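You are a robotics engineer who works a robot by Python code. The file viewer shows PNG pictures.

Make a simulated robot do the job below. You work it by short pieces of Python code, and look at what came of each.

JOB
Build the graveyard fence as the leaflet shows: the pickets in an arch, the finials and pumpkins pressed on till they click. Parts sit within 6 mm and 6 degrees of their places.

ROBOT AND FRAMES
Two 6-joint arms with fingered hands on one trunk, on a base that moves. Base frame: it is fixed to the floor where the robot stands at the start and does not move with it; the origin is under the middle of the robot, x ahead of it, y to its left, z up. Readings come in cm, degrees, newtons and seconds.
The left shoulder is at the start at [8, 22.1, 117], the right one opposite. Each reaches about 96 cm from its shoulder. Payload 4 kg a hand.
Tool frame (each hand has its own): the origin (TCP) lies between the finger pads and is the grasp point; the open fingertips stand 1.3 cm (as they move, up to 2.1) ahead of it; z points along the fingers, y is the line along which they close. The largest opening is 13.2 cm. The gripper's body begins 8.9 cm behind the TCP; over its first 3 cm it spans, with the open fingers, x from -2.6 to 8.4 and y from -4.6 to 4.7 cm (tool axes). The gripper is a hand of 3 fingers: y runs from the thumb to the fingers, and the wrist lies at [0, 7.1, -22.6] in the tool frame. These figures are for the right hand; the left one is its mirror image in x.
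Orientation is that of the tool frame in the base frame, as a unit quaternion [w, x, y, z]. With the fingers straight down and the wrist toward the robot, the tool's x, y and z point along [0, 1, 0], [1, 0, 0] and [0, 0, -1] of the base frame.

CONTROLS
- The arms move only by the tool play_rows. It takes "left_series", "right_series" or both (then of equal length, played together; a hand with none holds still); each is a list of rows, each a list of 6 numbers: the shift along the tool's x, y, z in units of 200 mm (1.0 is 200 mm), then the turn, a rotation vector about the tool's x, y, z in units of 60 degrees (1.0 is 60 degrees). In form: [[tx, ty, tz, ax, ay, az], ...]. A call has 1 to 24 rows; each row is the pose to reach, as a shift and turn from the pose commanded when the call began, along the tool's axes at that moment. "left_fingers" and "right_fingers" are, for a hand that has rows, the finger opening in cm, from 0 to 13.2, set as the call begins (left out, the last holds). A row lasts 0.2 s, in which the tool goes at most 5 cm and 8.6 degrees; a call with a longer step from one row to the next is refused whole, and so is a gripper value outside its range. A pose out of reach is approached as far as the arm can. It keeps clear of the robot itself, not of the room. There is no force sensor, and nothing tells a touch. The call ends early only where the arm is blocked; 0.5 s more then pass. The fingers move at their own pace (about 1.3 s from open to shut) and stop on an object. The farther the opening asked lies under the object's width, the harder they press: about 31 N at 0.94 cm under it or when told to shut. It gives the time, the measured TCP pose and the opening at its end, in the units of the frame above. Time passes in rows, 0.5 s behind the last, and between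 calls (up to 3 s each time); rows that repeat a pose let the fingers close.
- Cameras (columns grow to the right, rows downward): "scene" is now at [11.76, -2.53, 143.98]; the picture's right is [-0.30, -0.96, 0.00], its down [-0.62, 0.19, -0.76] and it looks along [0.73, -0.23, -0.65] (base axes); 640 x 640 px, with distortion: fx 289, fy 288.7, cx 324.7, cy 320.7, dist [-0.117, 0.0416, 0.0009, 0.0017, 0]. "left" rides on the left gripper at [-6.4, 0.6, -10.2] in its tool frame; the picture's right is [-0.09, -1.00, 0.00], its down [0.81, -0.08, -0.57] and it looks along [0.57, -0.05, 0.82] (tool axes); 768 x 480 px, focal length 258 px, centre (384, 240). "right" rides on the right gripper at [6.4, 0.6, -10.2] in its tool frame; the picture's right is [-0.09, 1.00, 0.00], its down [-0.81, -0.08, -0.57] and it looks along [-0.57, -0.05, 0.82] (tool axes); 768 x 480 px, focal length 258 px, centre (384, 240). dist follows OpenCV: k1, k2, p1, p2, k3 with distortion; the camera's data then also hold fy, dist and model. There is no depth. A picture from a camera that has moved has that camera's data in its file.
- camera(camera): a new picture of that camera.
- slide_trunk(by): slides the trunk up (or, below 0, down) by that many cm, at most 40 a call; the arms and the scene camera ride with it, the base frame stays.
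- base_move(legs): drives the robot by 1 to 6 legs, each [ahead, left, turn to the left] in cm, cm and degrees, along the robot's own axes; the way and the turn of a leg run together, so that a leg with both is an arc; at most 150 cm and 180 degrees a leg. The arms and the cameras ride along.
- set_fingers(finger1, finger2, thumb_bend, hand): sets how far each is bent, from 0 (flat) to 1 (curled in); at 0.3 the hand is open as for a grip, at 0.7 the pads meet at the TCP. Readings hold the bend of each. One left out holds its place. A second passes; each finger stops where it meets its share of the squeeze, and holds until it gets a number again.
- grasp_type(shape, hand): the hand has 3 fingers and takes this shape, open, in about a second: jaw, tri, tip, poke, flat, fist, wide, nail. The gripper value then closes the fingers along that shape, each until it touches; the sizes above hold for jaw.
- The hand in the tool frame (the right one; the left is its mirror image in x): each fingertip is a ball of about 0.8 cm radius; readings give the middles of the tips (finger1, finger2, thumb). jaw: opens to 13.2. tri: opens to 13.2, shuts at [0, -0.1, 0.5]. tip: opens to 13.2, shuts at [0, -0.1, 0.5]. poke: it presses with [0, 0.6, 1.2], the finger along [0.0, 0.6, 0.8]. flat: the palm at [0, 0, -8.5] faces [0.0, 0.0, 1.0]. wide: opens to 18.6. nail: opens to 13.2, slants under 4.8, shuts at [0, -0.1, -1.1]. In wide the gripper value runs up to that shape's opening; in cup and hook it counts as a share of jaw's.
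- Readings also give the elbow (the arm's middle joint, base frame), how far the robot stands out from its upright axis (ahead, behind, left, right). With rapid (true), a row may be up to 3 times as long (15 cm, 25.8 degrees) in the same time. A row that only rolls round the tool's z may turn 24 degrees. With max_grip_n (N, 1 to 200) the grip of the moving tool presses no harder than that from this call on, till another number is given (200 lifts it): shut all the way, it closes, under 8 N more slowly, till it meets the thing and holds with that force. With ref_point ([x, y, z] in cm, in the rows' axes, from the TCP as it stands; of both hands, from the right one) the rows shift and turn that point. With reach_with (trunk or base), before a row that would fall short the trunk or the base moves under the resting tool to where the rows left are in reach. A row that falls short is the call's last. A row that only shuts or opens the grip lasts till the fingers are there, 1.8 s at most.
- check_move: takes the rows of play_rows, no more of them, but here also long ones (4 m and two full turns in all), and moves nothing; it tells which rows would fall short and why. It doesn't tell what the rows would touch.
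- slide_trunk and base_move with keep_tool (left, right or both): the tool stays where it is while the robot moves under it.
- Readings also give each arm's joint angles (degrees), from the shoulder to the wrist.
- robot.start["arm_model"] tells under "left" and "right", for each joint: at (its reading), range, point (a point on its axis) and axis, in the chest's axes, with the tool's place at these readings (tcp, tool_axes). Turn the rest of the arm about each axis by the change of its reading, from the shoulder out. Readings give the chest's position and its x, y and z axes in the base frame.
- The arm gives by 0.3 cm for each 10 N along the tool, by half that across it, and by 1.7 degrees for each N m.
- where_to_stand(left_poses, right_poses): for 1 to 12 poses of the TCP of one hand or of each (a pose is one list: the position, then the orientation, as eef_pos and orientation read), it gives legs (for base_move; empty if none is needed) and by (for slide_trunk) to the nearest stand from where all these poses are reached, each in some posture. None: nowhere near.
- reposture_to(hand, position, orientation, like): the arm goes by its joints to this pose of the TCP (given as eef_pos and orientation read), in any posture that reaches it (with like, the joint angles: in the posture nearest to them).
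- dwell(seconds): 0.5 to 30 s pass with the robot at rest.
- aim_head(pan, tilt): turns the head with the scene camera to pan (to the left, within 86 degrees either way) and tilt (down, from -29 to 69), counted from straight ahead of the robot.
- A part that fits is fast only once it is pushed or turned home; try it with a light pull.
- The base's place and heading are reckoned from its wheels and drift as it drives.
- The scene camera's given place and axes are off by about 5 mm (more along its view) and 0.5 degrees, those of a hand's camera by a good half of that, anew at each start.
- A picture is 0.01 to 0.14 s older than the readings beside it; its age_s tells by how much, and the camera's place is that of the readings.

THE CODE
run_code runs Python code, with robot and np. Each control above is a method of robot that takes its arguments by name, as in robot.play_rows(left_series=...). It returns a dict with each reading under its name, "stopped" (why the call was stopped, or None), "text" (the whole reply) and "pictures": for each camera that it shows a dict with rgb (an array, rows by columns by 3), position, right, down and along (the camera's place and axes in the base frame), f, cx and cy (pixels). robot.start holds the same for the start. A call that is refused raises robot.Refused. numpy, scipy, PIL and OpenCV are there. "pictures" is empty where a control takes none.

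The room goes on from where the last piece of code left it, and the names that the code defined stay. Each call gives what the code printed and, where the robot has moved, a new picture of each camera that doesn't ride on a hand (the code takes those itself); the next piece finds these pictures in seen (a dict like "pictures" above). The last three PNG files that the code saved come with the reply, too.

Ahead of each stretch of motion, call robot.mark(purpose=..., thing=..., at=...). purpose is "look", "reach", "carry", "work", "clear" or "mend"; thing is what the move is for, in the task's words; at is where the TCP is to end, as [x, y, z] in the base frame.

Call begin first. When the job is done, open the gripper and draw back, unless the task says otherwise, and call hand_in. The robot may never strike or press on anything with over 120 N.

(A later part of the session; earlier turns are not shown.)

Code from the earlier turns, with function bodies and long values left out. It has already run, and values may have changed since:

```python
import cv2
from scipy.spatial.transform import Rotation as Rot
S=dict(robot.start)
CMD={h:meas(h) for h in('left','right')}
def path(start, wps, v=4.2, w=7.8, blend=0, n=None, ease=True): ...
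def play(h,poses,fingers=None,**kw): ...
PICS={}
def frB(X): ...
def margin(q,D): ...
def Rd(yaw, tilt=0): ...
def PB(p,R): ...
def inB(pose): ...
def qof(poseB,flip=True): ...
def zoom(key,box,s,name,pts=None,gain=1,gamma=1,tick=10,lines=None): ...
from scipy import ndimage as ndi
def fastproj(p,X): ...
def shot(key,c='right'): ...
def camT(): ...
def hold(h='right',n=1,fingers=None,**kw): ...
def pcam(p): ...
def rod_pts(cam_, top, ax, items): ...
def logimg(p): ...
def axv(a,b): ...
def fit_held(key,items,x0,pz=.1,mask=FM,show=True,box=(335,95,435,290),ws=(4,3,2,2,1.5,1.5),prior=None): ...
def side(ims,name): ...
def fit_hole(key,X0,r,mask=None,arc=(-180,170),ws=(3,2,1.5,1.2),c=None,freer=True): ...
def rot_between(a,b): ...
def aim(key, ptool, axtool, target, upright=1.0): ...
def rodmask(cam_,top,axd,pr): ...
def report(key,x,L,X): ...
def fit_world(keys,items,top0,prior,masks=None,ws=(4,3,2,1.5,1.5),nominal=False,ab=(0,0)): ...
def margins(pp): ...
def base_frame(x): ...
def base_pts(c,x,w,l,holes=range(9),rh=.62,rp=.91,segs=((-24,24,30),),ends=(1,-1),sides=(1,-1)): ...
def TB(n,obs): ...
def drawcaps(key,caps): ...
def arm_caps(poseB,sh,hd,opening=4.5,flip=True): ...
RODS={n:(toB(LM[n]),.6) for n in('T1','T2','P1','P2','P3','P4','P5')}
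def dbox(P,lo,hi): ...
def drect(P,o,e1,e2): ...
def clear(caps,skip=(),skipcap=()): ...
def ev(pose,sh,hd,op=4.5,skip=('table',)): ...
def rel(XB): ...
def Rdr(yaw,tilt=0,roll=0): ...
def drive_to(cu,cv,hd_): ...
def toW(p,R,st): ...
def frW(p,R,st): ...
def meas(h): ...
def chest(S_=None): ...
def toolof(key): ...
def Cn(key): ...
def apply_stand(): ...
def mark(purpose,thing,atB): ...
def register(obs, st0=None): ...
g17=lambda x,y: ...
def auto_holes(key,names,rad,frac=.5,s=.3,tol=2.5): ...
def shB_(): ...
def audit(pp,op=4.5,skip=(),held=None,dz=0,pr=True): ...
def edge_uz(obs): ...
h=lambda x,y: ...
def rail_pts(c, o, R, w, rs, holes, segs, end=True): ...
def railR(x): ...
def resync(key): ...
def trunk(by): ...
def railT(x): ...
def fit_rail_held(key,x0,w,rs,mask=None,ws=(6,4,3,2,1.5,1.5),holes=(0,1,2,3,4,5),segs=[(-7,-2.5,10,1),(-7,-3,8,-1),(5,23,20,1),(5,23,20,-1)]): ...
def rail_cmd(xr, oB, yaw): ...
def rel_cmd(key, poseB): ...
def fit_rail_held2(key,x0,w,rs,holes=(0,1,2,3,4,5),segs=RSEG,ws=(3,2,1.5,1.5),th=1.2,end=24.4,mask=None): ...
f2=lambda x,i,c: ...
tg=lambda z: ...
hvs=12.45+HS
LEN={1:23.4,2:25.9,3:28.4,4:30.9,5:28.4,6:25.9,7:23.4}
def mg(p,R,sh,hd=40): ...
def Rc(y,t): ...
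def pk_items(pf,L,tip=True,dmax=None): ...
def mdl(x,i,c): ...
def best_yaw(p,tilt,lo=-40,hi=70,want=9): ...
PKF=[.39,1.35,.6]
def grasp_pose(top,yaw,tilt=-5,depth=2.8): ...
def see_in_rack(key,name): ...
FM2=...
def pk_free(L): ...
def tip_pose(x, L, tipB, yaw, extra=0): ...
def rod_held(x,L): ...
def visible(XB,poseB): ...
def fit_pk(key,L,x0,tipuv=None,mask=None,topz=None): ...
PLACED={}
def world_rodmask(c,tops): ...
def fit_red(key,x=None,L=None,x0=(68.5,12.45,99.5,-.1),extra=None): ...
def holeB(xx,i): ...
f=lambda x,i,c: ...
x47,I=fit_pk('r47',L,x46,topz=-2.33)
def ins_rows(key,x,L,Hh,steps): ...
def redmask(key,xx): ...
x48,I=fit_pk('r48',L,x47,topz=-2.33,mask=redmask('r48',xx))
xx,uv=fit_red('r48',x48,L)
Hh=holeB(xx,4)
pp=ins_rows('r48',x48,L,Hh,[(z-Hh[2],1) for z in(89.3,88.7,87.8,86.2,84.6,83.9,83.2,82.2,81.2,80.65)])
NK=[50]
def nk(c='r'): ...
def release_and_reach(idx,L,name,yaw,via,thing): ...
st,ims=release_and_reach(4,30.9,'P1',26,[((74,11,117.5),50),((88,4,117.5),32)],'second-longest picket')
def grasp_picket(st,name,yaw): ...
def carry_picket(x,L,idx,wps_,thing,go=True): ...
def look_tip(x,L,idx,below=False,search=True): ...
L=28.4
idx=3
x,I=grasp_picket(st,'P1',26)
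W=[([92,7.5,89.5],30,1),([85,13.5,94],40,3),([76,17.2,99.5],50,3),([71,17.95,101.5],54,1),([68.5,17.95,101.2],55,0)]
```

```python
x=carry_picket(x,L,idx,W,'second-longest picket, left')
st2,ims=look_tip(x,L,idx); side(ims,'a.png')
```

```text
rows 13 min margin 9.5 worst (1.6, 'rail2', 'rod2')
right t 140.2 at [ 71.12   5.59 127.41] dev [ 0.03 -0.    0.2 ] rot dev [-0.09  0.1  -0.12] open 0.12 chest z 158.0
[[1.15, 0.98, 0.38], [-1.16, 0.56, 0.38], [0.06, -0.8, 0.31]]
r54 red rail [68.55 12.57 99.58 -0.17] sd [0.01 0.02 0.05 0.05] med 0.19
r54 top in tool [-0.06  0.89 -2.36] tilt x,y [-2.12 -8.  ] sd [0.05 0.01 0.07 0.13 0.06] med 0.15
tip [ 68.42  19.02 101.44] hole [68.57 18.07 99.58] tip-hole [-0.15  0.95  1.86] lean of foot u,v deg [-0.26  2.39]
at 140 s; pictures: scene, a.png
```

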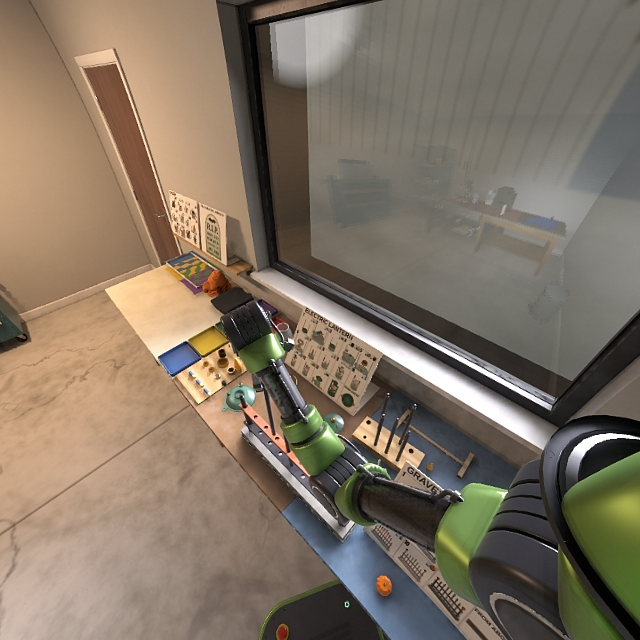

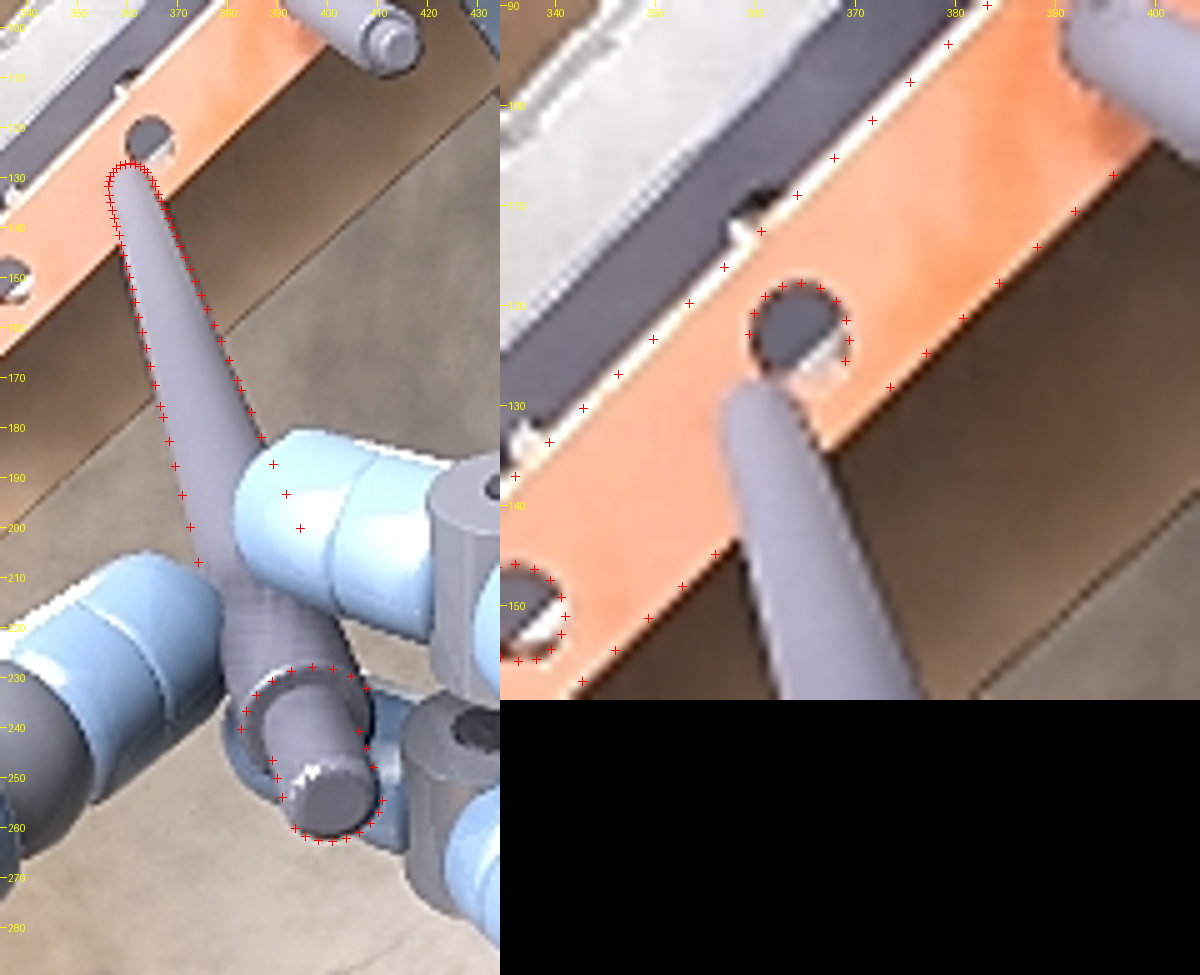

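```python
def rod_cmd(st,L,z,upright=1.,dyaw=0.):
    k,x,Hh=st; ax=axv(*x[3:]); tip=x[:3]+ax*L
    pa,Ra=toolof(k); pc,Rc_=PICS[k]['cmd']
    D=Rot.from_rotvec(Rot.from_matrix(rot_between(Ra@ax,np.array([0,0,-1.]))).as_rotvec()*upright).as_matrix()
    D=Rot.from_rotvec(-(D@Ra@ax)*np.radians(dyaw)).as_matrix()@D
    pn=frB([Hh[0],Hh[1],z])-D@Ra@tip
    return pc+(pn-pa),D@Rc_
def mof(t): return margin(*[qof(inB(t))[j] for j in(0,3)])
def trim(st,L,idx):
    z=st[2][2]+.55; up=max([u_ for u_ in(0,.25,.5,.75,1) if mof(rod_cmd(st,L,z,u_))>2.5] or [0])
    t=rod_cmd(st,L,z,up); print('upright',up,'margin %.1f'%mof(t))
    play('right',path(CMD['right'],[t],n=2))
    return look_tip(st[1],L,idx)
st3,ims=trim(st2,L,idx); side(ims,'a.png')
```

```text
upright 1 margin 10.0
right t 141.0 at [ 71.22   5.76 125.94] dev [0.07 0.04 0.03] rot dev [-0.05 -0.32 -0.17] open 0.12 chest z 158.0
r55 red rail [68.53 12.34 99.55 -0.22] sd [0.02 0.02 0.05 0.06] med 0.30
r55 top in tool [-0.06  0.9  -2.35] tilt x,y [-2.27 -8.35] sd [0.05 0.01 0.07 0.11 0.06] med 0.13
tip [ 68.72  18.32 100.08] hole [68.55 17.84 99.55] tip-hole [0.17 0.48 0.53] lean of foot u,v deg [0.34 0.49]
at 141 s; pictures: scene, a.png
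```

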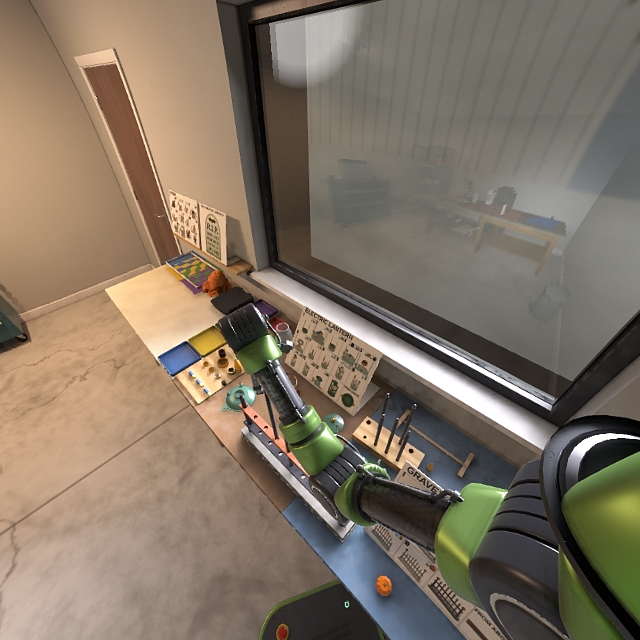

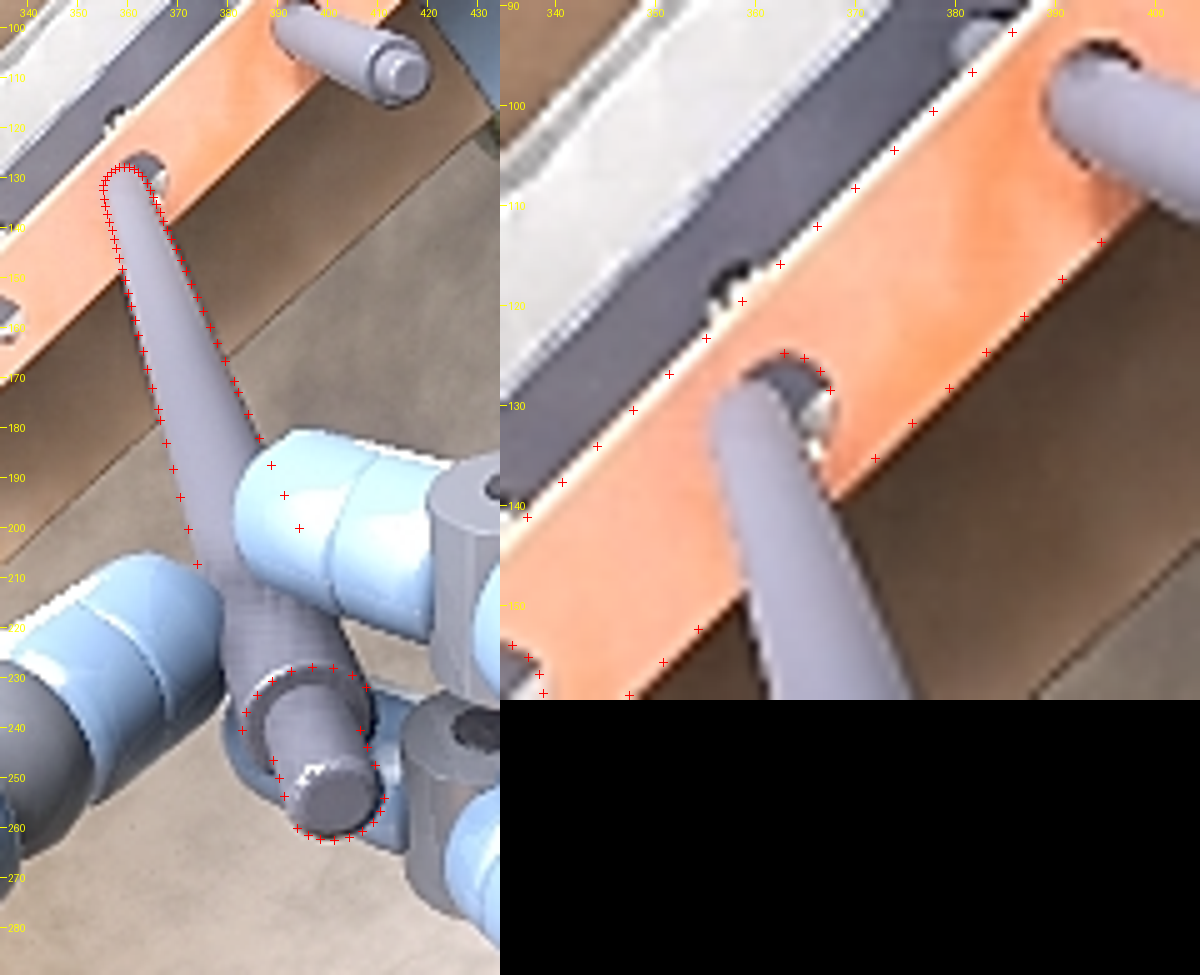

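```python
print(L,idx,st3, inB(CMD['right']))
```

```text
28.4 3 ('r55', array([-0.06,  0.9 , -2.35, -2.27, -8.35]), array([68.55, 17.84, 99.55])) (array([ 68.97,  18.34, 125.91]), array([[ 0.82, -0.57, -0.05],
       [-0.57, -0.81, -0.13],
       [ 0.03,  0.14, -0.99]]))
at 141 s; pictures: none, as the robot has not moved
```

```python
t=rod_cmd(st3,L,st3[2][2]+.45,0); print(mof(t))
mark('carry','picket',[68.5,hvs[idx],80.7+L-2.35])
play('right',path(CMD['right'],[t],n=1))
st3,ims=look_tip(st3[1],L,idx); side(ims,'a.png')
```

```text
9.565967560102308
right t 141.5 at [ 70.75   5.32 125.91] dev [-0.14  0.04  0.08] rot dev [-0.05 -0.32 -0.17] open 0.12 chest z 158.0
r56 red rail [68.56 12.31 99.61 -0.17] sd [0.01 0.02 0.05 0.05] med 0.24
r56 top in tool [-0.05  0.88 -2.36] tilt x,y [-2.24 -7.96] sd [0.05 0.01 0.07 0.11 0.06] med 0.16
tip [ 68.51  17.59 100.04] hole [68.57 17.81 99.61] tip-hole [-0.07 -0.22  0.43] lean of foot u,v deg [0.17 0.24]
at 142 s; pictures: scene, a.png
```

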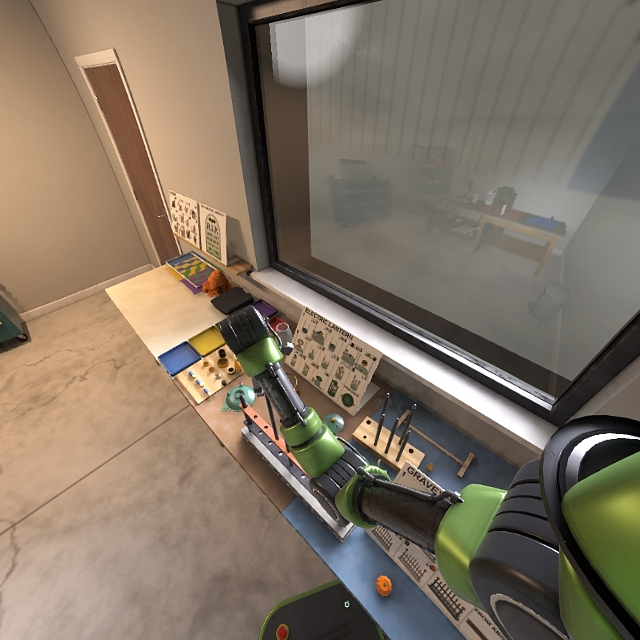

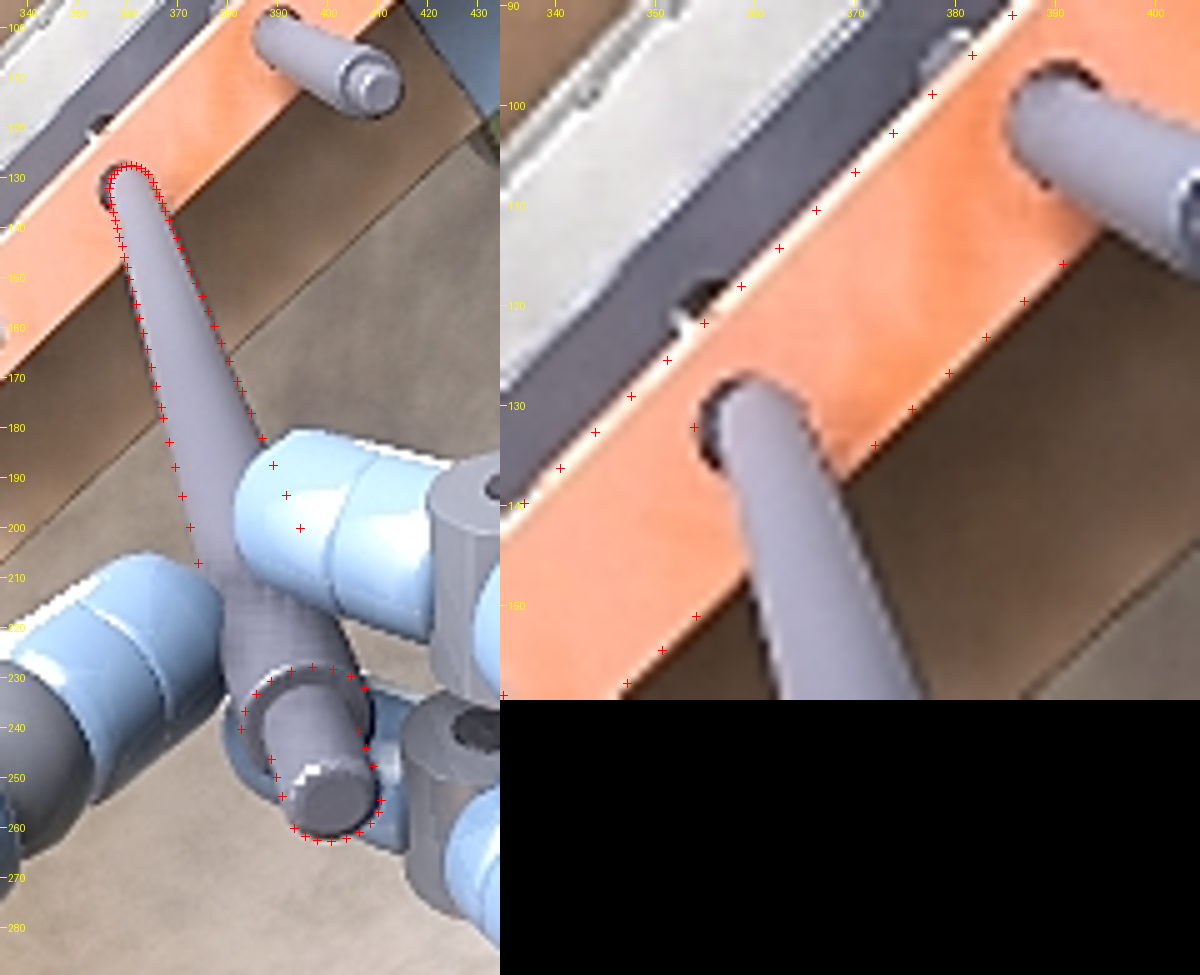

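```python
def enter_red(st,L,idx,fr=.85):
    z0=st[2][2]
    pp=[rod_cmd(st,L,z0+d,0) for d in(.35,.05,-.5,-1.5)]
    # damp the last sideways correction a little (the rod swings in the grip)
    e=(pp[0][0]-PICS[st[0]]['cmd'][0])*[1,1,0]*(1-fr); pp=[(p-e,R) for p,R in pp]
    print([round(mof(t),1) for t in pp])
    play('right',pp)
    return look_tip(st[1],L,idx,below=True,search=False)
st4,ims=enter_red(st3,L,idx); side(ims,'a.png')
```

```text
[np.float64(9.9), np.float64(10.3), np.float64(11.0), np.float64(12.3)]
right t 142.9 at [ 70.96   5.53 124.15] dev [-0.02  0.08  0.25] rot dev [-0.05 -0.32 -0.32] open 0.12 chest z 158.0
r57 red rail [68.52 12.21 99.45 -0.08] sd [0.01 0.01 0.04 0.05] med 0.15
r57 top in tool [-0.05  0.9  -2.35] tilt x,y [-3.09 -8.18] sd [0.05 0.01 0.07 0.56 0.14] med 0.07
tip [68.26 17.96 97.95] hole [68.53 17.71 99.45] tip-hole [-0.27  0.24 -1.5 ] lean of foot u,v deg [-0.33  0.81]
at 143 s; pictures: scene, a.png
```

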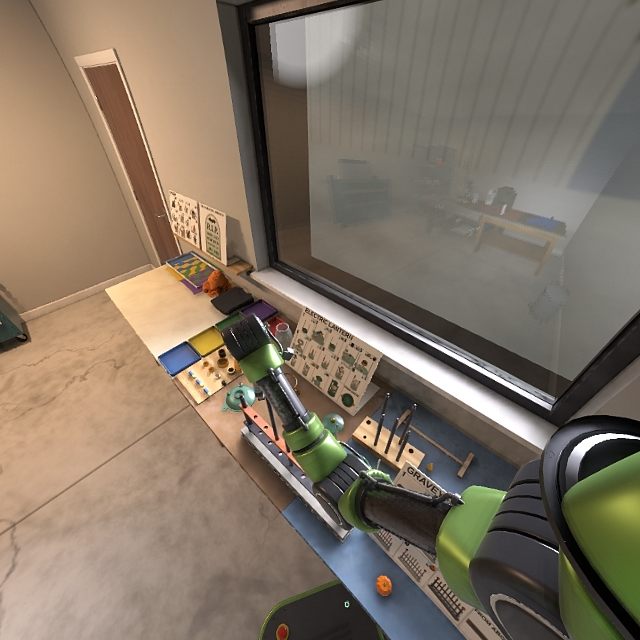

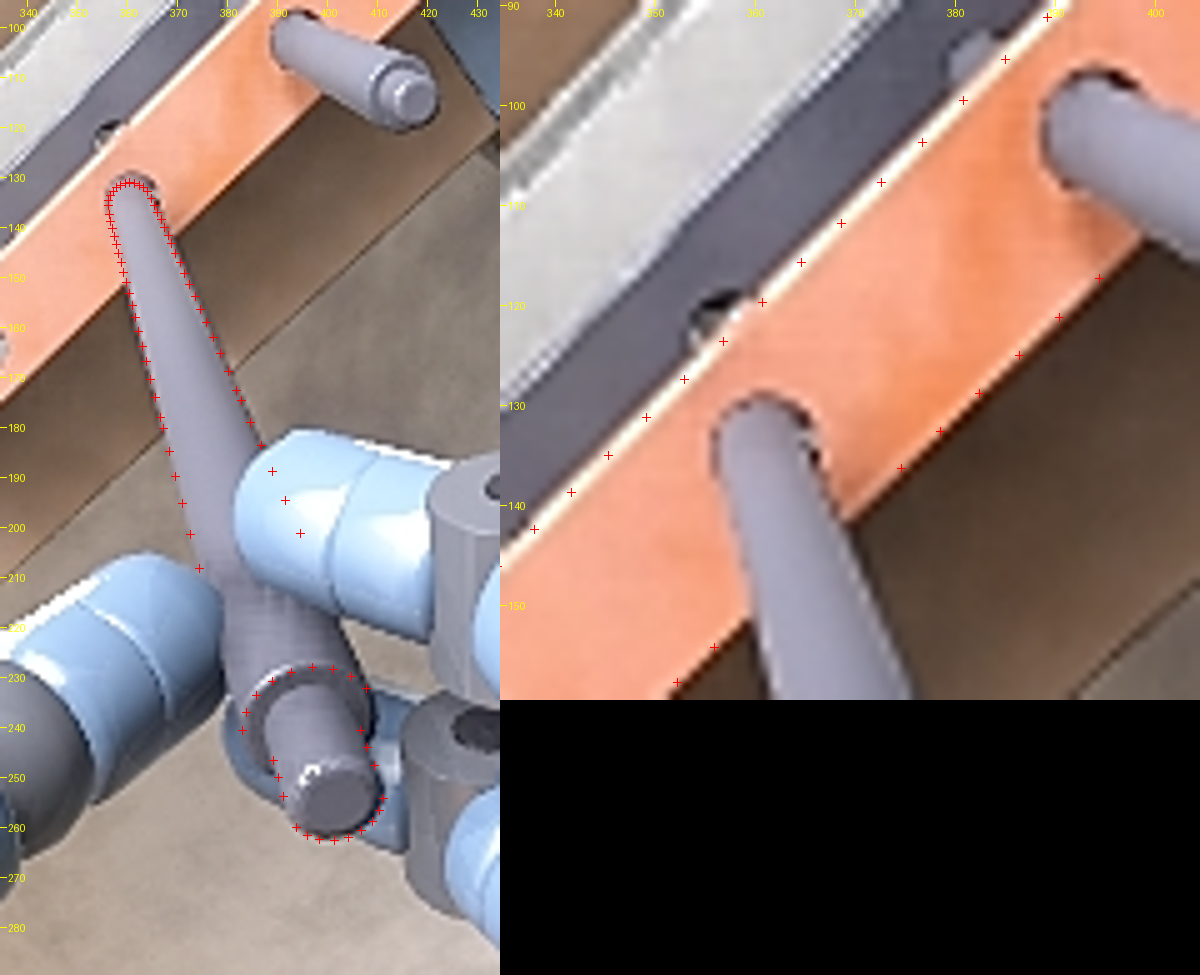

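```python
def yaw_now(): R=inB(CMD['right'])[1]; return np.degrees(np.arctan2(-R[1,1],-R[0,1]))
def lower_mid(stA,L,idx,yawF,go=True,up=1.):
    dy=yawF-yaw_now(); zs=[96.6,94.9,93.1,91.5,90.3,89.65]; n=len(zs)
    pp=[rod_cmd(stA,L,z,up*min(1,(i+1)/4),dy*min(1,(i+1)/5)) for i,z in enumerate(zs)]
    m,w=audit(pp,.3,skip=('table',),pr=not go)
    if not go: return
    assert m>1.5 and w[0]>.7
    play('right',pp)
    return look_tip(stA[1],L,idx,below=True,search=False)
print(yaw_now())
stA=(st4[0],np.r_[st4[1][:3],-2.3,-8.1],st4[2])
lower_mid(stA,L,idx,30,go=False)
```

```text
54.78594262702545
0 [ 68.89  18.06 122.55] m 13 D 52.0 [ -26.  100.  -20. -102. -154.] [(10.4, 'F4', 'f1c'), (15.8, 'postR', 'elbow')]
1 [ 68.95  18.05 120.85] m 14 D 52.7 [ -26.   98.  -22. -101. -149.] [(8.8, 'F4', 'f1c'), (15.5, 'postR', 'elbow')]
2 [ 69.01  18.04 119.05] m 15 D 53.5 [ -26.   96.  -24. -100. -144.] [(7.1, 'F4', 'f1c'), (15.2, 'postR', 'elbow')]
3 [ 69.06  18.03 117.45] m 15 D 54.3 [ -26.   95.  -26. -100. -139.] [(5.7, 'F4', 'f1c'), (15.1, 'postR', 'elbow')]
4 [ 69.07  17.98 116.25] m 15 D 54.9 [ -26.   93.  -28. -100. -134.] [(4.7, 'F4', 'f1c'), (15.0, 'postR', 'elbow')]
5 [ 69.07  17.98 115.6 ] m 16 D 55.1 [ -26.   92.  -27.  -99. -133.] [(4.2, 'F4', 'f1c'), (14.6, 'rail2', 'thc')]
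rows 6 min margin 12.9 worst (4.2, 'F4', 'f1c')
at 143 s; pictures: none, as the robot has not moved
```

```python
st5,ims=lower_mid(stA,L,idx,30); side(ims,'a.png')
```

```text
rows 6 min margin 12.9 worst (4.2, 'F4', 'f1c')
right t 144.5 at [ 71.21   5.36 115.74] dev [0.04 0.01 0.14] rot dev [-0.03 -0.36 -0.1 ] open 0.12 chest z 158.0
r58 red rail [68.61 12.35 99.5  -0.22] sd [0.02 0.02 0.05 0.1 ] med 0.31
r58 top in tool [-0.06  0.92 -2.37] tilt x,y [-1.69 -8.49] sd [0.06 0.02 0.07 0.17 0.16] med 0.11
tip [68.91 17.85 89.75] hole [68.63 17.85 99.5 ] tip-hole [ 0.28 -0.   -9.75] lean of foot u,v deg [0.68 0.  ]
at 144 s; pictures: scene, a.png
```

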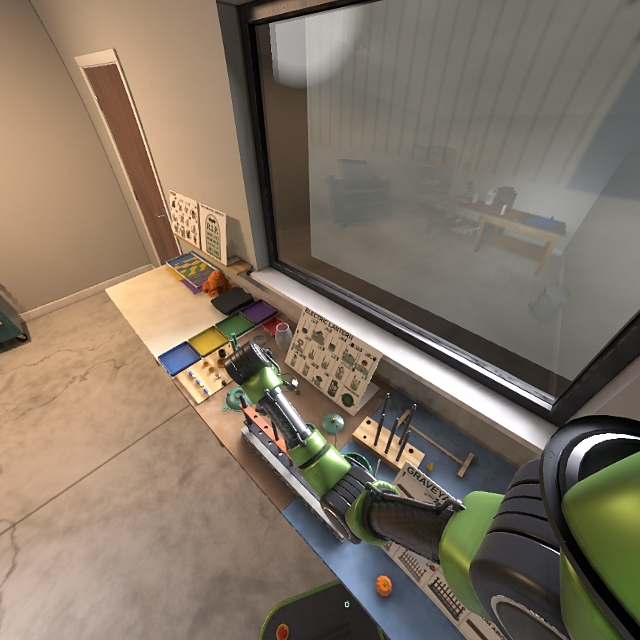

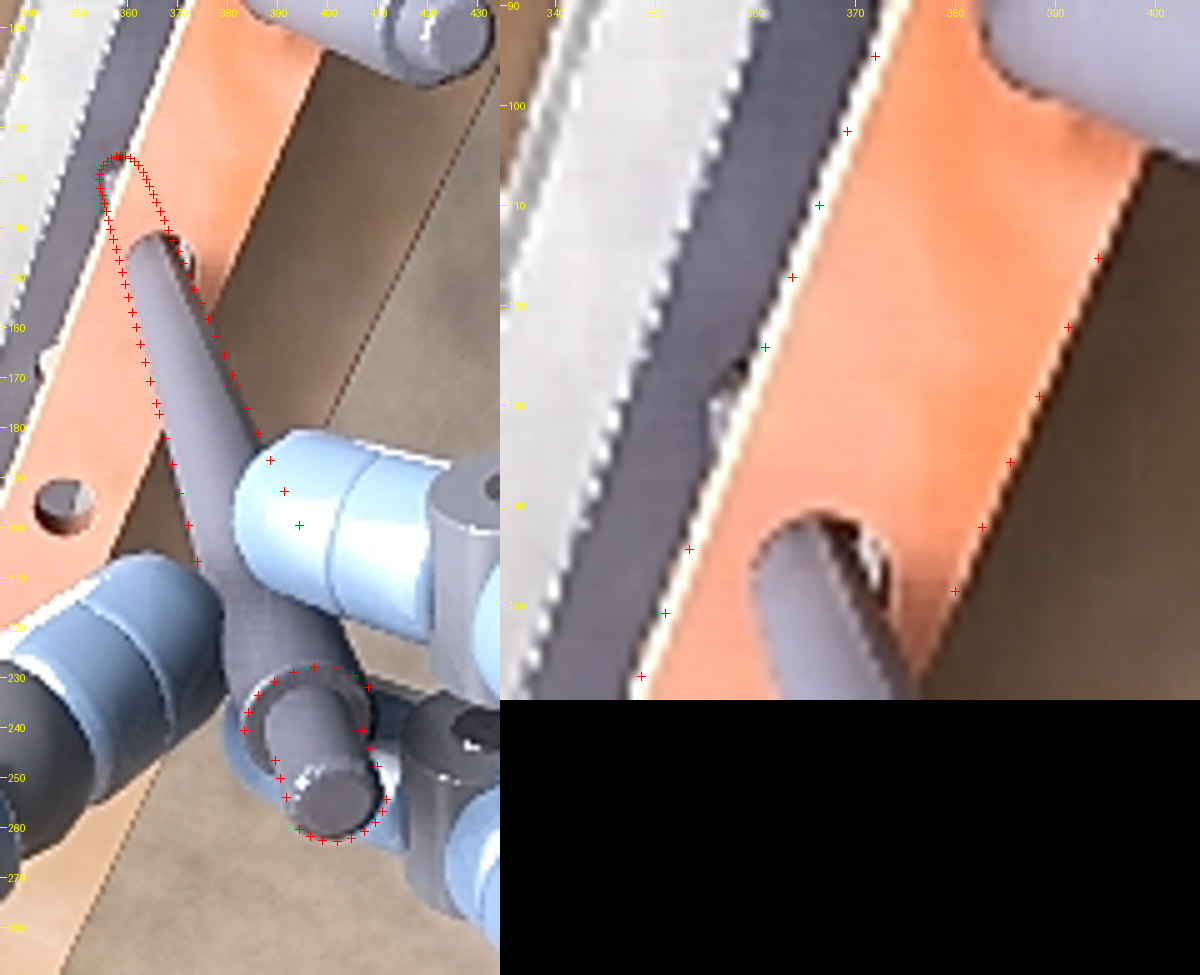

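```python
def lower_end(st,L,idx,zs=(89.35,88.7,87.8,86.2,84.7),up=.8):
    pp=[rod_cmd(st,L,z,up) for z in zs]
    m,w=audit(pp,.3,skip=('table','rail2'),pr=False); assert m>1.5 and w[0]>.5
    play('right',pp); 
    k=nk(); shot(k); return k
k=lower_end(st5,L,idx,zs=(89.35,88.7,87.8))
side([zoom(k,(335,90,435,290),5,None),zoom('r58',(335,90,435,290),5,None)],'a.png')
```

```text
rows 3 min margin 16.0 worst (3.0, 'F4', 'f1c')
right t 145.5 at [ 71.11   5.28 113.89] dev [-0.04 -0.07  0.24] rot dev [-0.07 -0.23 -0.11] open 0.13 chest z 158.0
at 145 s; pictures: scene, a.png
```

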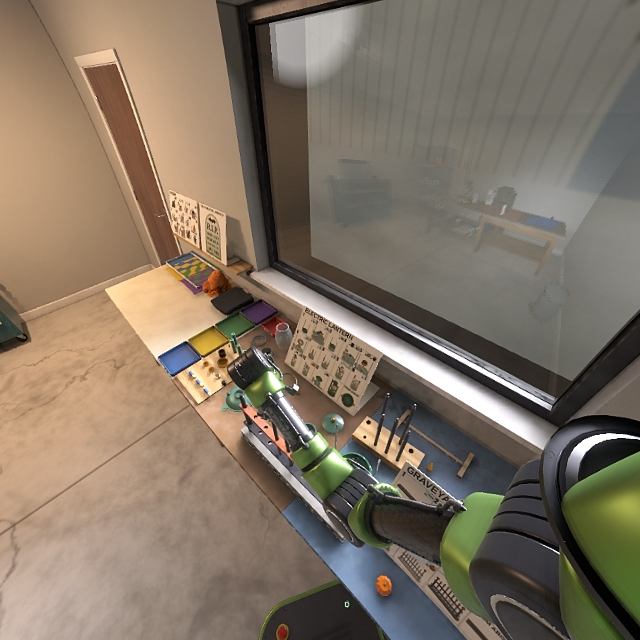

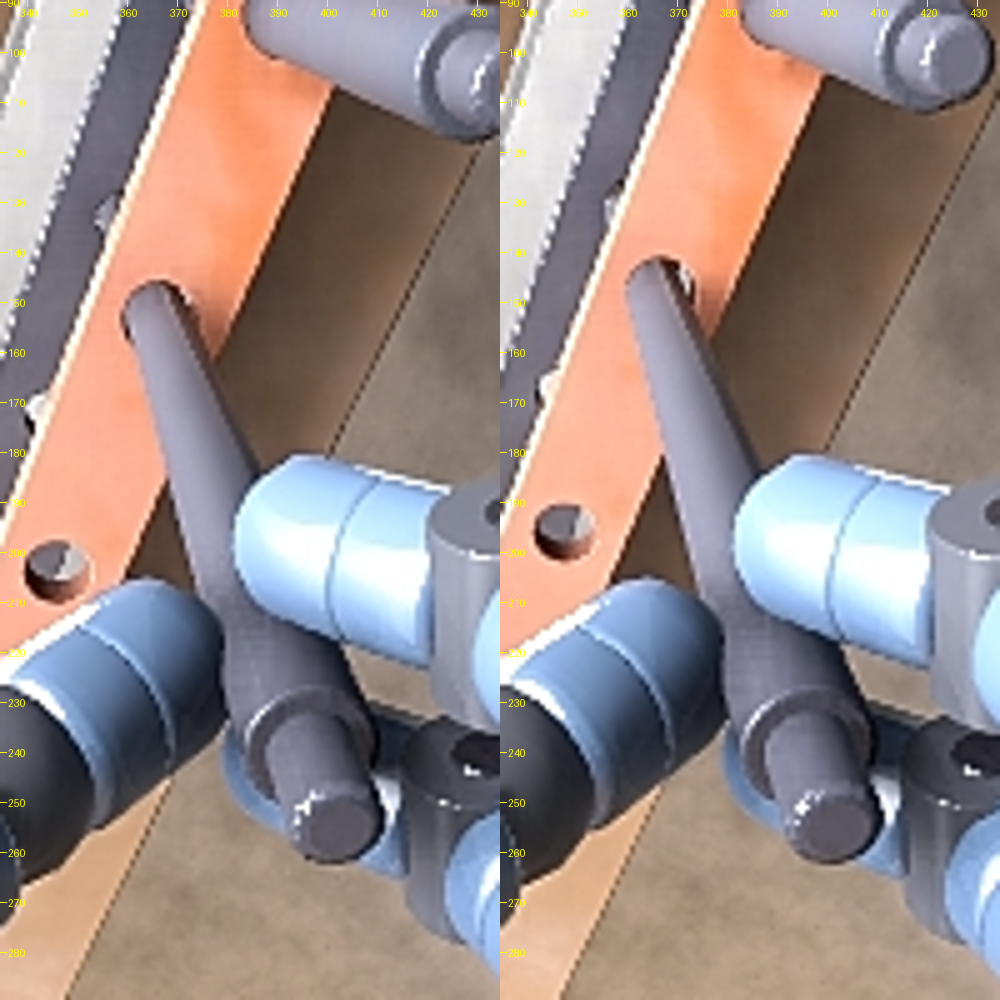

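```python
k0=k
k=lower_end(st5,L,idx,zs=(86.2,84.7,83.95,83.2,82.2,81.2,80.6))
side([zoom(k,(335,90,435,290),5,None),zoom(k0,(335,90,435,290),5,None)],'a.png'); print(inB(meas('right'))[0])
print(RODS.keys(), RODS['T2'])
```

```text
rows 7 min margin 20.1 worst (1.6, 'F4', 'f1a')
right t 147.3 at [ 71.17   5.33 106.78] dev [ 0.03 -0.02  0.33] rot dev [ 0.08 -0.21 -0.21] open 0.15 chest z 158.0
[ 69.07  17.97 106.78]
dict_keys(['T2', 'P2', 'P3', 'P4', 'P5', 'lanL', 'lanR', 'postL', 'postR', 'fin1', 'F4']) (array([102.01,  -9.04, 109.03]), 0.6)
at 147 s; pictures: scene, a.png
```

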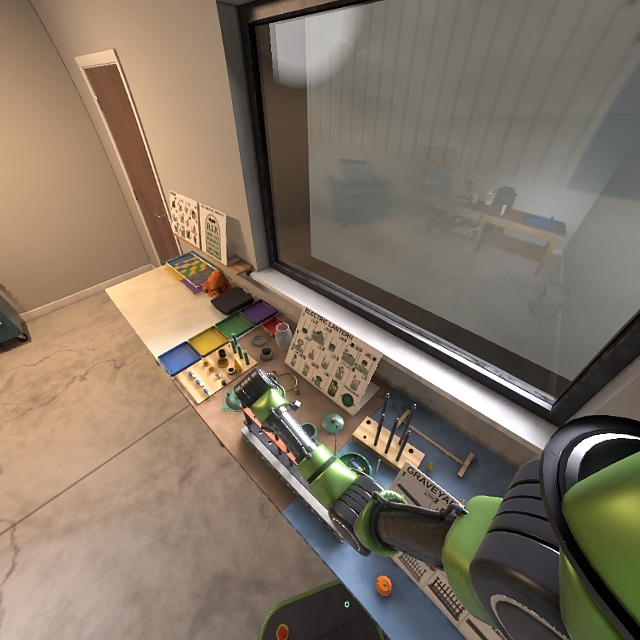

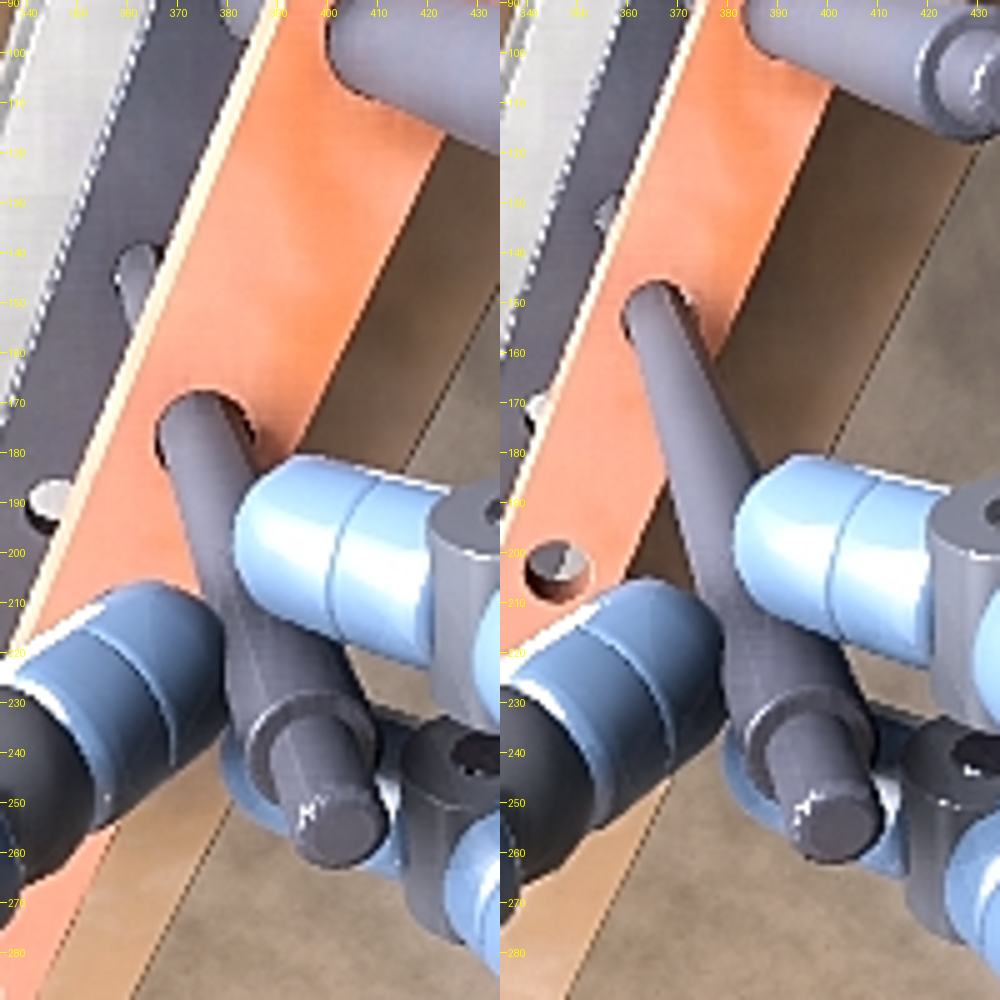

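```python
def reach_path(idx,name,yaw,via,rise=4.5):
    g,Rg=grasp_pose(RODS[name][0],yaw,-5.5); g0,R0=inB(CMD['right'])
    wps=[(g0+[0,0,rise],R0)]+[(np.array(p,float),Rd(y,-2)) for p,y in via]+[(g+[0,0,7.2],Rg)]
    return path(CMD['right'],[PB(*w) for w in wps],v=4.4)
pp=reach_path(idx,'T2',14,[((74,17,115),28),((88,4,115.5),22)])
audit(pp,3.0,skip=('table','rail2'))
# the carry to come
print(LEN, hvs)
xg=np.array([-.06,.85,-2.35,-1.5,-7.5])
Rg_=grasp_pose(RODS['T2'][0],14,-5.7)
```

```text
0 [ 69.04  17.99 108.72] m 25 D 57.9 [ -26.   85.  -26.  -90. -129.] [(1.7, 'F4', 'f1b'), (12.9, 'postR', 'fore1')]
1 [ 69.64  17.91 112.34] m 21 D 55.9 [ -26.   90.  -28.  -94. -131.] [(1.9, 'F4', 'f1c'), (13.8, 'postR', 'fore1')]
2 [ 73.48  17.17 114.9 ] m 21 D 53.6 [ -23.   96.  -30.  -94. -134.] [(3.9, 'F4', 'f1c'), (13.8, 'postR', 'fore1')]
3 [ 76.53  15.59 115.18] m 21 D 52.4 [ -20.   99.  -30.  -94. -136.] [(5.7, 'F4', 'f2c'), (13.3, 'postR', 'fore1')]
4 [ 79.55  12.95 115.34] m 21 D 50.7 [ -15.  103.  -28.  -94. -139.] [(7.6, 'F4', 'f2b'), (11.2, 'lanL', 'f1c')]
5 [ 82.58   9.72 115.44] m 21 D 48.7 [ -11.  107.  -27.  -94. -142.] [(9.5, 'lanL', 'f1c'), (10.5, 'F4', 'f2b')]
6 [ 85.62   6.38 115.49] m 22 D 47.0 [  -5.  111.  -25.  -93. -146.] [(9.3, 'lanL', 'f2c'), (13.1, 'postR', 'fore1')]
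7 [ 88.66   3.4  115.5 ] m 22 D 45.9 [  -0.  113.  -23.  -93. -149.] [(9.8, 'lanL', 'f2c'), (12.6, 'P3', 'thc')]
8 [ 91.7    0.61 115.36] m 20 D 45.6 [   6.  114.  -20.  -92. -152.] [(10.1, 'P2', 'thc'), (10.5, 'P3', 'thc')]
9 [ 94.74  -2.16 115.06] m 17 D 45.8 [  11.  113.  -18.  -91. -155.] [(8.2, 'P2', 'thc'), (8.3, 'P4', 'f1c')]
10 [ 97.79  -4.92 114.63] m 14 D 46.4 [  17.  112.  -15.  -90. -158.] [(5.9, 'T2', 'thc'), (7.0, 'P4', 'f1c')]
11 [100.84  -7.68 114.11] m 11 D 47.4 [  23.  110.  -13.  -89. -161.] [(3.8, 'T2', 'thc'), (6.8, 'P4', 'f2c')]
12 [102.37  -9.05 113.82] m 10 D 48.0 [  25.  109.  -12.  -89. -162.] [(3.7, 'T2', 'thc'), (7.1, 'P4', 'f2c')]
rows 13 min margin 9.7 worst (1.7, 'F4', 'f1b')
{1: 23.4, 2: 25.9, 3: 28.4, 4: 30.9, 5: 28.4, 6: 25.9, 7: 23.4} [ 34.95  28.95  23.45  17.95  12.45   6.95   1.45  -4.05 -10.05]
at 147 s; pictures: none, as the robot has not moved
```

```python
st,ims=release_and_reach(idx,L,'T2',14,[((74,17,115),28),((88,4,115.5),22)],'picket'); side(ims,'a.png')
```

```text
right t 148.6 at [ 71.19   5.24 106.61] dev [ 0.04 -0.11  0.16] rot dev [ 0.08 -0.21 -0.21] open 3.12 chest z 158.0
['r61'] top [ 68.42  18.07 108.47] lean u,v [-0.19  0.05] sd [0.05 0.05 0.09 0.23 0.22] med 0.12
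rows 13 min margin 9.7 worst (1.7, 'F4', 'f1b')
rows 10 min margin 9.7 worst (3.7, 'T2', 'thc')
right t 152.7 at [ 99.01 -27.15 113.96] dev [-0.09  0.06  0.14] rot dev [-0.19  0.1  -0.24] open 3.06 chest z 157.85
['r62'] top [101.92  -9.06 109.03] lean u,v [-0.2   0.16] sd [0.01 0.03 0.05 0.06 0.09] med 0.12
at 153 s; pictures: scene, a.png
```

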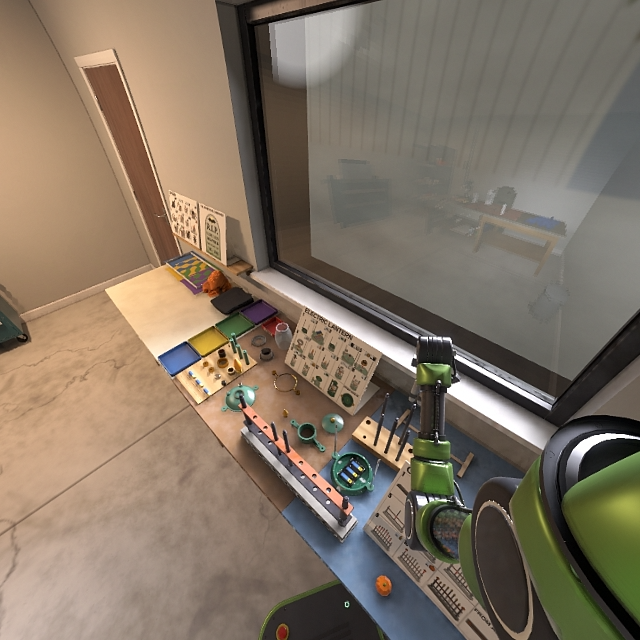

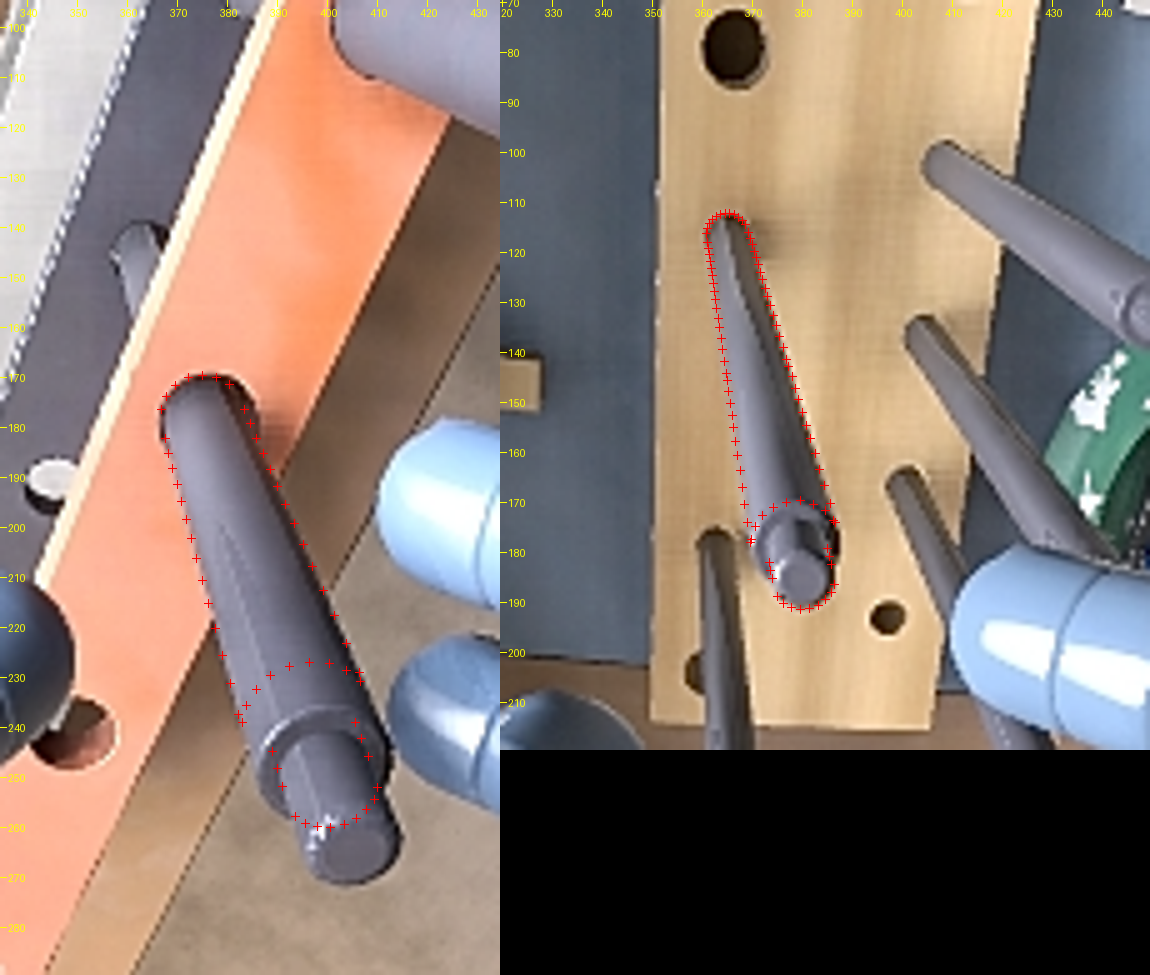

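```python
L=28.4; idx=5
cmd_save=CMD['right']; T2s=RODS.pop('T2')
CMD['right']=PB(*grasp_pose(st[1][:3],14,-5.7))
xg=np.array([-.06,.85,-2.35,-1.,-7.])
W=[([102,-9,97],16,2),([101.5,-9.3,105.5],24,4),([96,-8.5,108.3],36,5),([88,-4,106.5],48,5),([78,2,103],58,4),([68.55,6.95,100.2],63,2)]
try: carry_picket(xg,L,idx,W,'picket',go=False)
finally: CMD['right']=cmd_save; RODS['T2']=T2s
```

```text
0 [102.27  -9.07 110.62] m 11 D 49.2 [  25.  106.  -12.  -84. -161.] [(4.9, 'P4', 'rod'), (5.1, 'P5', 'rod')]
1 [102.27  -9.07 112.36] m 10 D 48.3 [  25.  108.  -12.  -87. -162.] [(4.9, 'P4', 'rod'), (5.1, 'P5', 'rod')]
2 [102.2   -9.09 115.84] m 9 D 46.7 [  25.  111.  -12.  -92. -163.] [(5.0, 'P4', 'rod'), (5.2, 'P5', 'rod')]
3 [101.99  -9.14 119.32] m 7 D 45.2 [  24.  115.  -12.  -98. -165.] [(4.9, 'P4', 'rod'), (5.1, 'P5', 'rod2')]
4 [101.71  -9.21 122.79] m 5 D 43.9 [  24.  117.  -13. -103. -167.] [(4.9, 'P4', 'rod2'), (5.0, 'P5', 'rod2')]
5 [101.39  -9.43 126.53] m 1 D 42.2 [  24.  121.  -11. -108. -171.] [(5.0, 'P4', 'rod2'), (5.0, 'P5', 'rod2')]
6 [100.84  -9.79 130.1 ] m -2 D 40.6 [  25.  124.  -10. -113. -174.] [(4.9, 'P4', 'rod2'), (4.9, 'P5', 'rod2')]
7 [ 99.46  -9.96 132.45] m -5 D 38.8 [  24.  127.   -7. -117. -177.] [(3.9, 'P4', 'rod2'), (4.7, 'P5', 'rod2')]
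8 [ 95.86  -9.76 134.06] m -8 D 35.6 [  22.  133.   -5. -122. -180.] [(2.0, 'P4', 'rod2'), (4.6, 'P5', 'rod2')]
9 [ 92.73  -8.94 134.03] m -9 D 33.6 [  18.  137.   -4. -124.  180.] [(2.1, 'P4', 'rod2'), (5.4, 'P5', 'rod2')]
10 [ 89.71  -7.16 133.27] m -8 D 32.6 [  13.  139.   -4. -123.  180.] [(4.3, 'P4', 'rod2'), (6.0, 'P3', 'rod2')]
11 [ 86.77  -5.24 132.36] m -8 D 32.2 [   8.  139.   -4. -122. -180.] [(7.4, 'P3', 'rod2'), (7.4, 'lanR', 'rod2')]
12 [ 83.94  -3.46 131.42] m -7 D 32.2 [   2.  139.   -6. -121. -179.] [(7.2, 'lanL', 'rod2'), (7.5, 'lanR', 'rod2')]
13 [ 81.18  -1.62 130.34] m -5 D 32.6 [  -3.  139.   -8. -119. -177.] [(5.2, 'lanL', 'rod2'), (9.0, 'lanR', 'rod2')]
14 [ 78.42   0.23 129.28] m -4 D 33.3 [  -8.  137.   -9. -117. -176.] [(4.8, 'lanL', 'rod2'), (9.5, 'rail2', 'rod2')]
15 [ 75.61   2.05 128.34] m -2 D 34.4 [ -13.  135.  -11. -116. -174.] [(6.4, 'lanL', 'rod2'), (6.4, 'rail2', 'rod2')]
16 [ 72.77   3.87 127.44] m 1 D 35.8 [ -18.  133.  -13. -114. -171.] [(3.4, 'rail2', 'rod2'), (7.9, 'F4', 'rod2')]
17 [ 69.93   5.68 126.58] m 2 D 37.4 [ -23.  130.  -14. -113. -169.] [(1.1, 'rail2', 'rod2'), (5.3, 'F4', 'rod2')]
18 [ 68.5    6.59 126.17] m 3 D 38.3 [ -25.  128.  -15. -112. -168.] [(0.6, 'rail2', 'rod2'), (4.3, 'F4', 'rod2')]
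rows 19 min margin -8.6 worst (0.6, 'rail2', 'rod2')
at 153 s; pictures: none, as the robot has not moved
```

```python
for tip in ([102,-9,100],[101.5,-9.3,105.5],[96,-9.5,107.5],[92,-8,106],[88,-4,103],[84,-1.5,101],[78,2,101],[68.55,6.95,100.2]):
    out=[]
    for ex in (0,3,6,9):
        b=max((mof(PB(*tip_pose(xg,L,tip,y,ex))),y) for y in range(0,80,2)); out.append('%d: m%.1f y%d'%(ex,b[0],b[1]))
    print(tip,out)
```

```text
[102, -9, 100] ['0: m6.5 y54', '3: m7.7 y54', '6: m8.9 y56', '9: m10.4 y58']
[101.5, -9.3, 105.5] ['0: m-1.0 y44', '3: m-0.3 y46', '6: m0.7 y48', '9: m2.1 y50']
[96, -9.5, 107.5] ['0: m-8.5 y38', '3: m-7.7 y38', '6: m-6.6 y40', '9: m-5.2 y42']
[92, -8, 106] ['0: m-8.2 y44', '3: m-7.2 y44', '6: m-5.9 y46', '9: m-4.1 y50']
[88, -4, 103] ['0: m-3.1 y58', '3: m-1.9 y60', '6: m-0.2 y62', '9: m1.8 y66']
[84, -1.5, 101] ['0: m-0.2 y70', '3: m1.2 y72', '6: m3.0 y74', '9: m4.7 y38']
[78, 2, 101] ['0: m-0.2 y54', '3: m1.1 y52', '6: m2.8 y50', '9: m4.9 y48']
[68.55, 6.95, 100.2] ['0: m2.4 y64', '3: m3.8 y64', '6: m5.3 y62', '9: m7.2 y60']
at 153 s; pictures: none, as the robot has not moved
```

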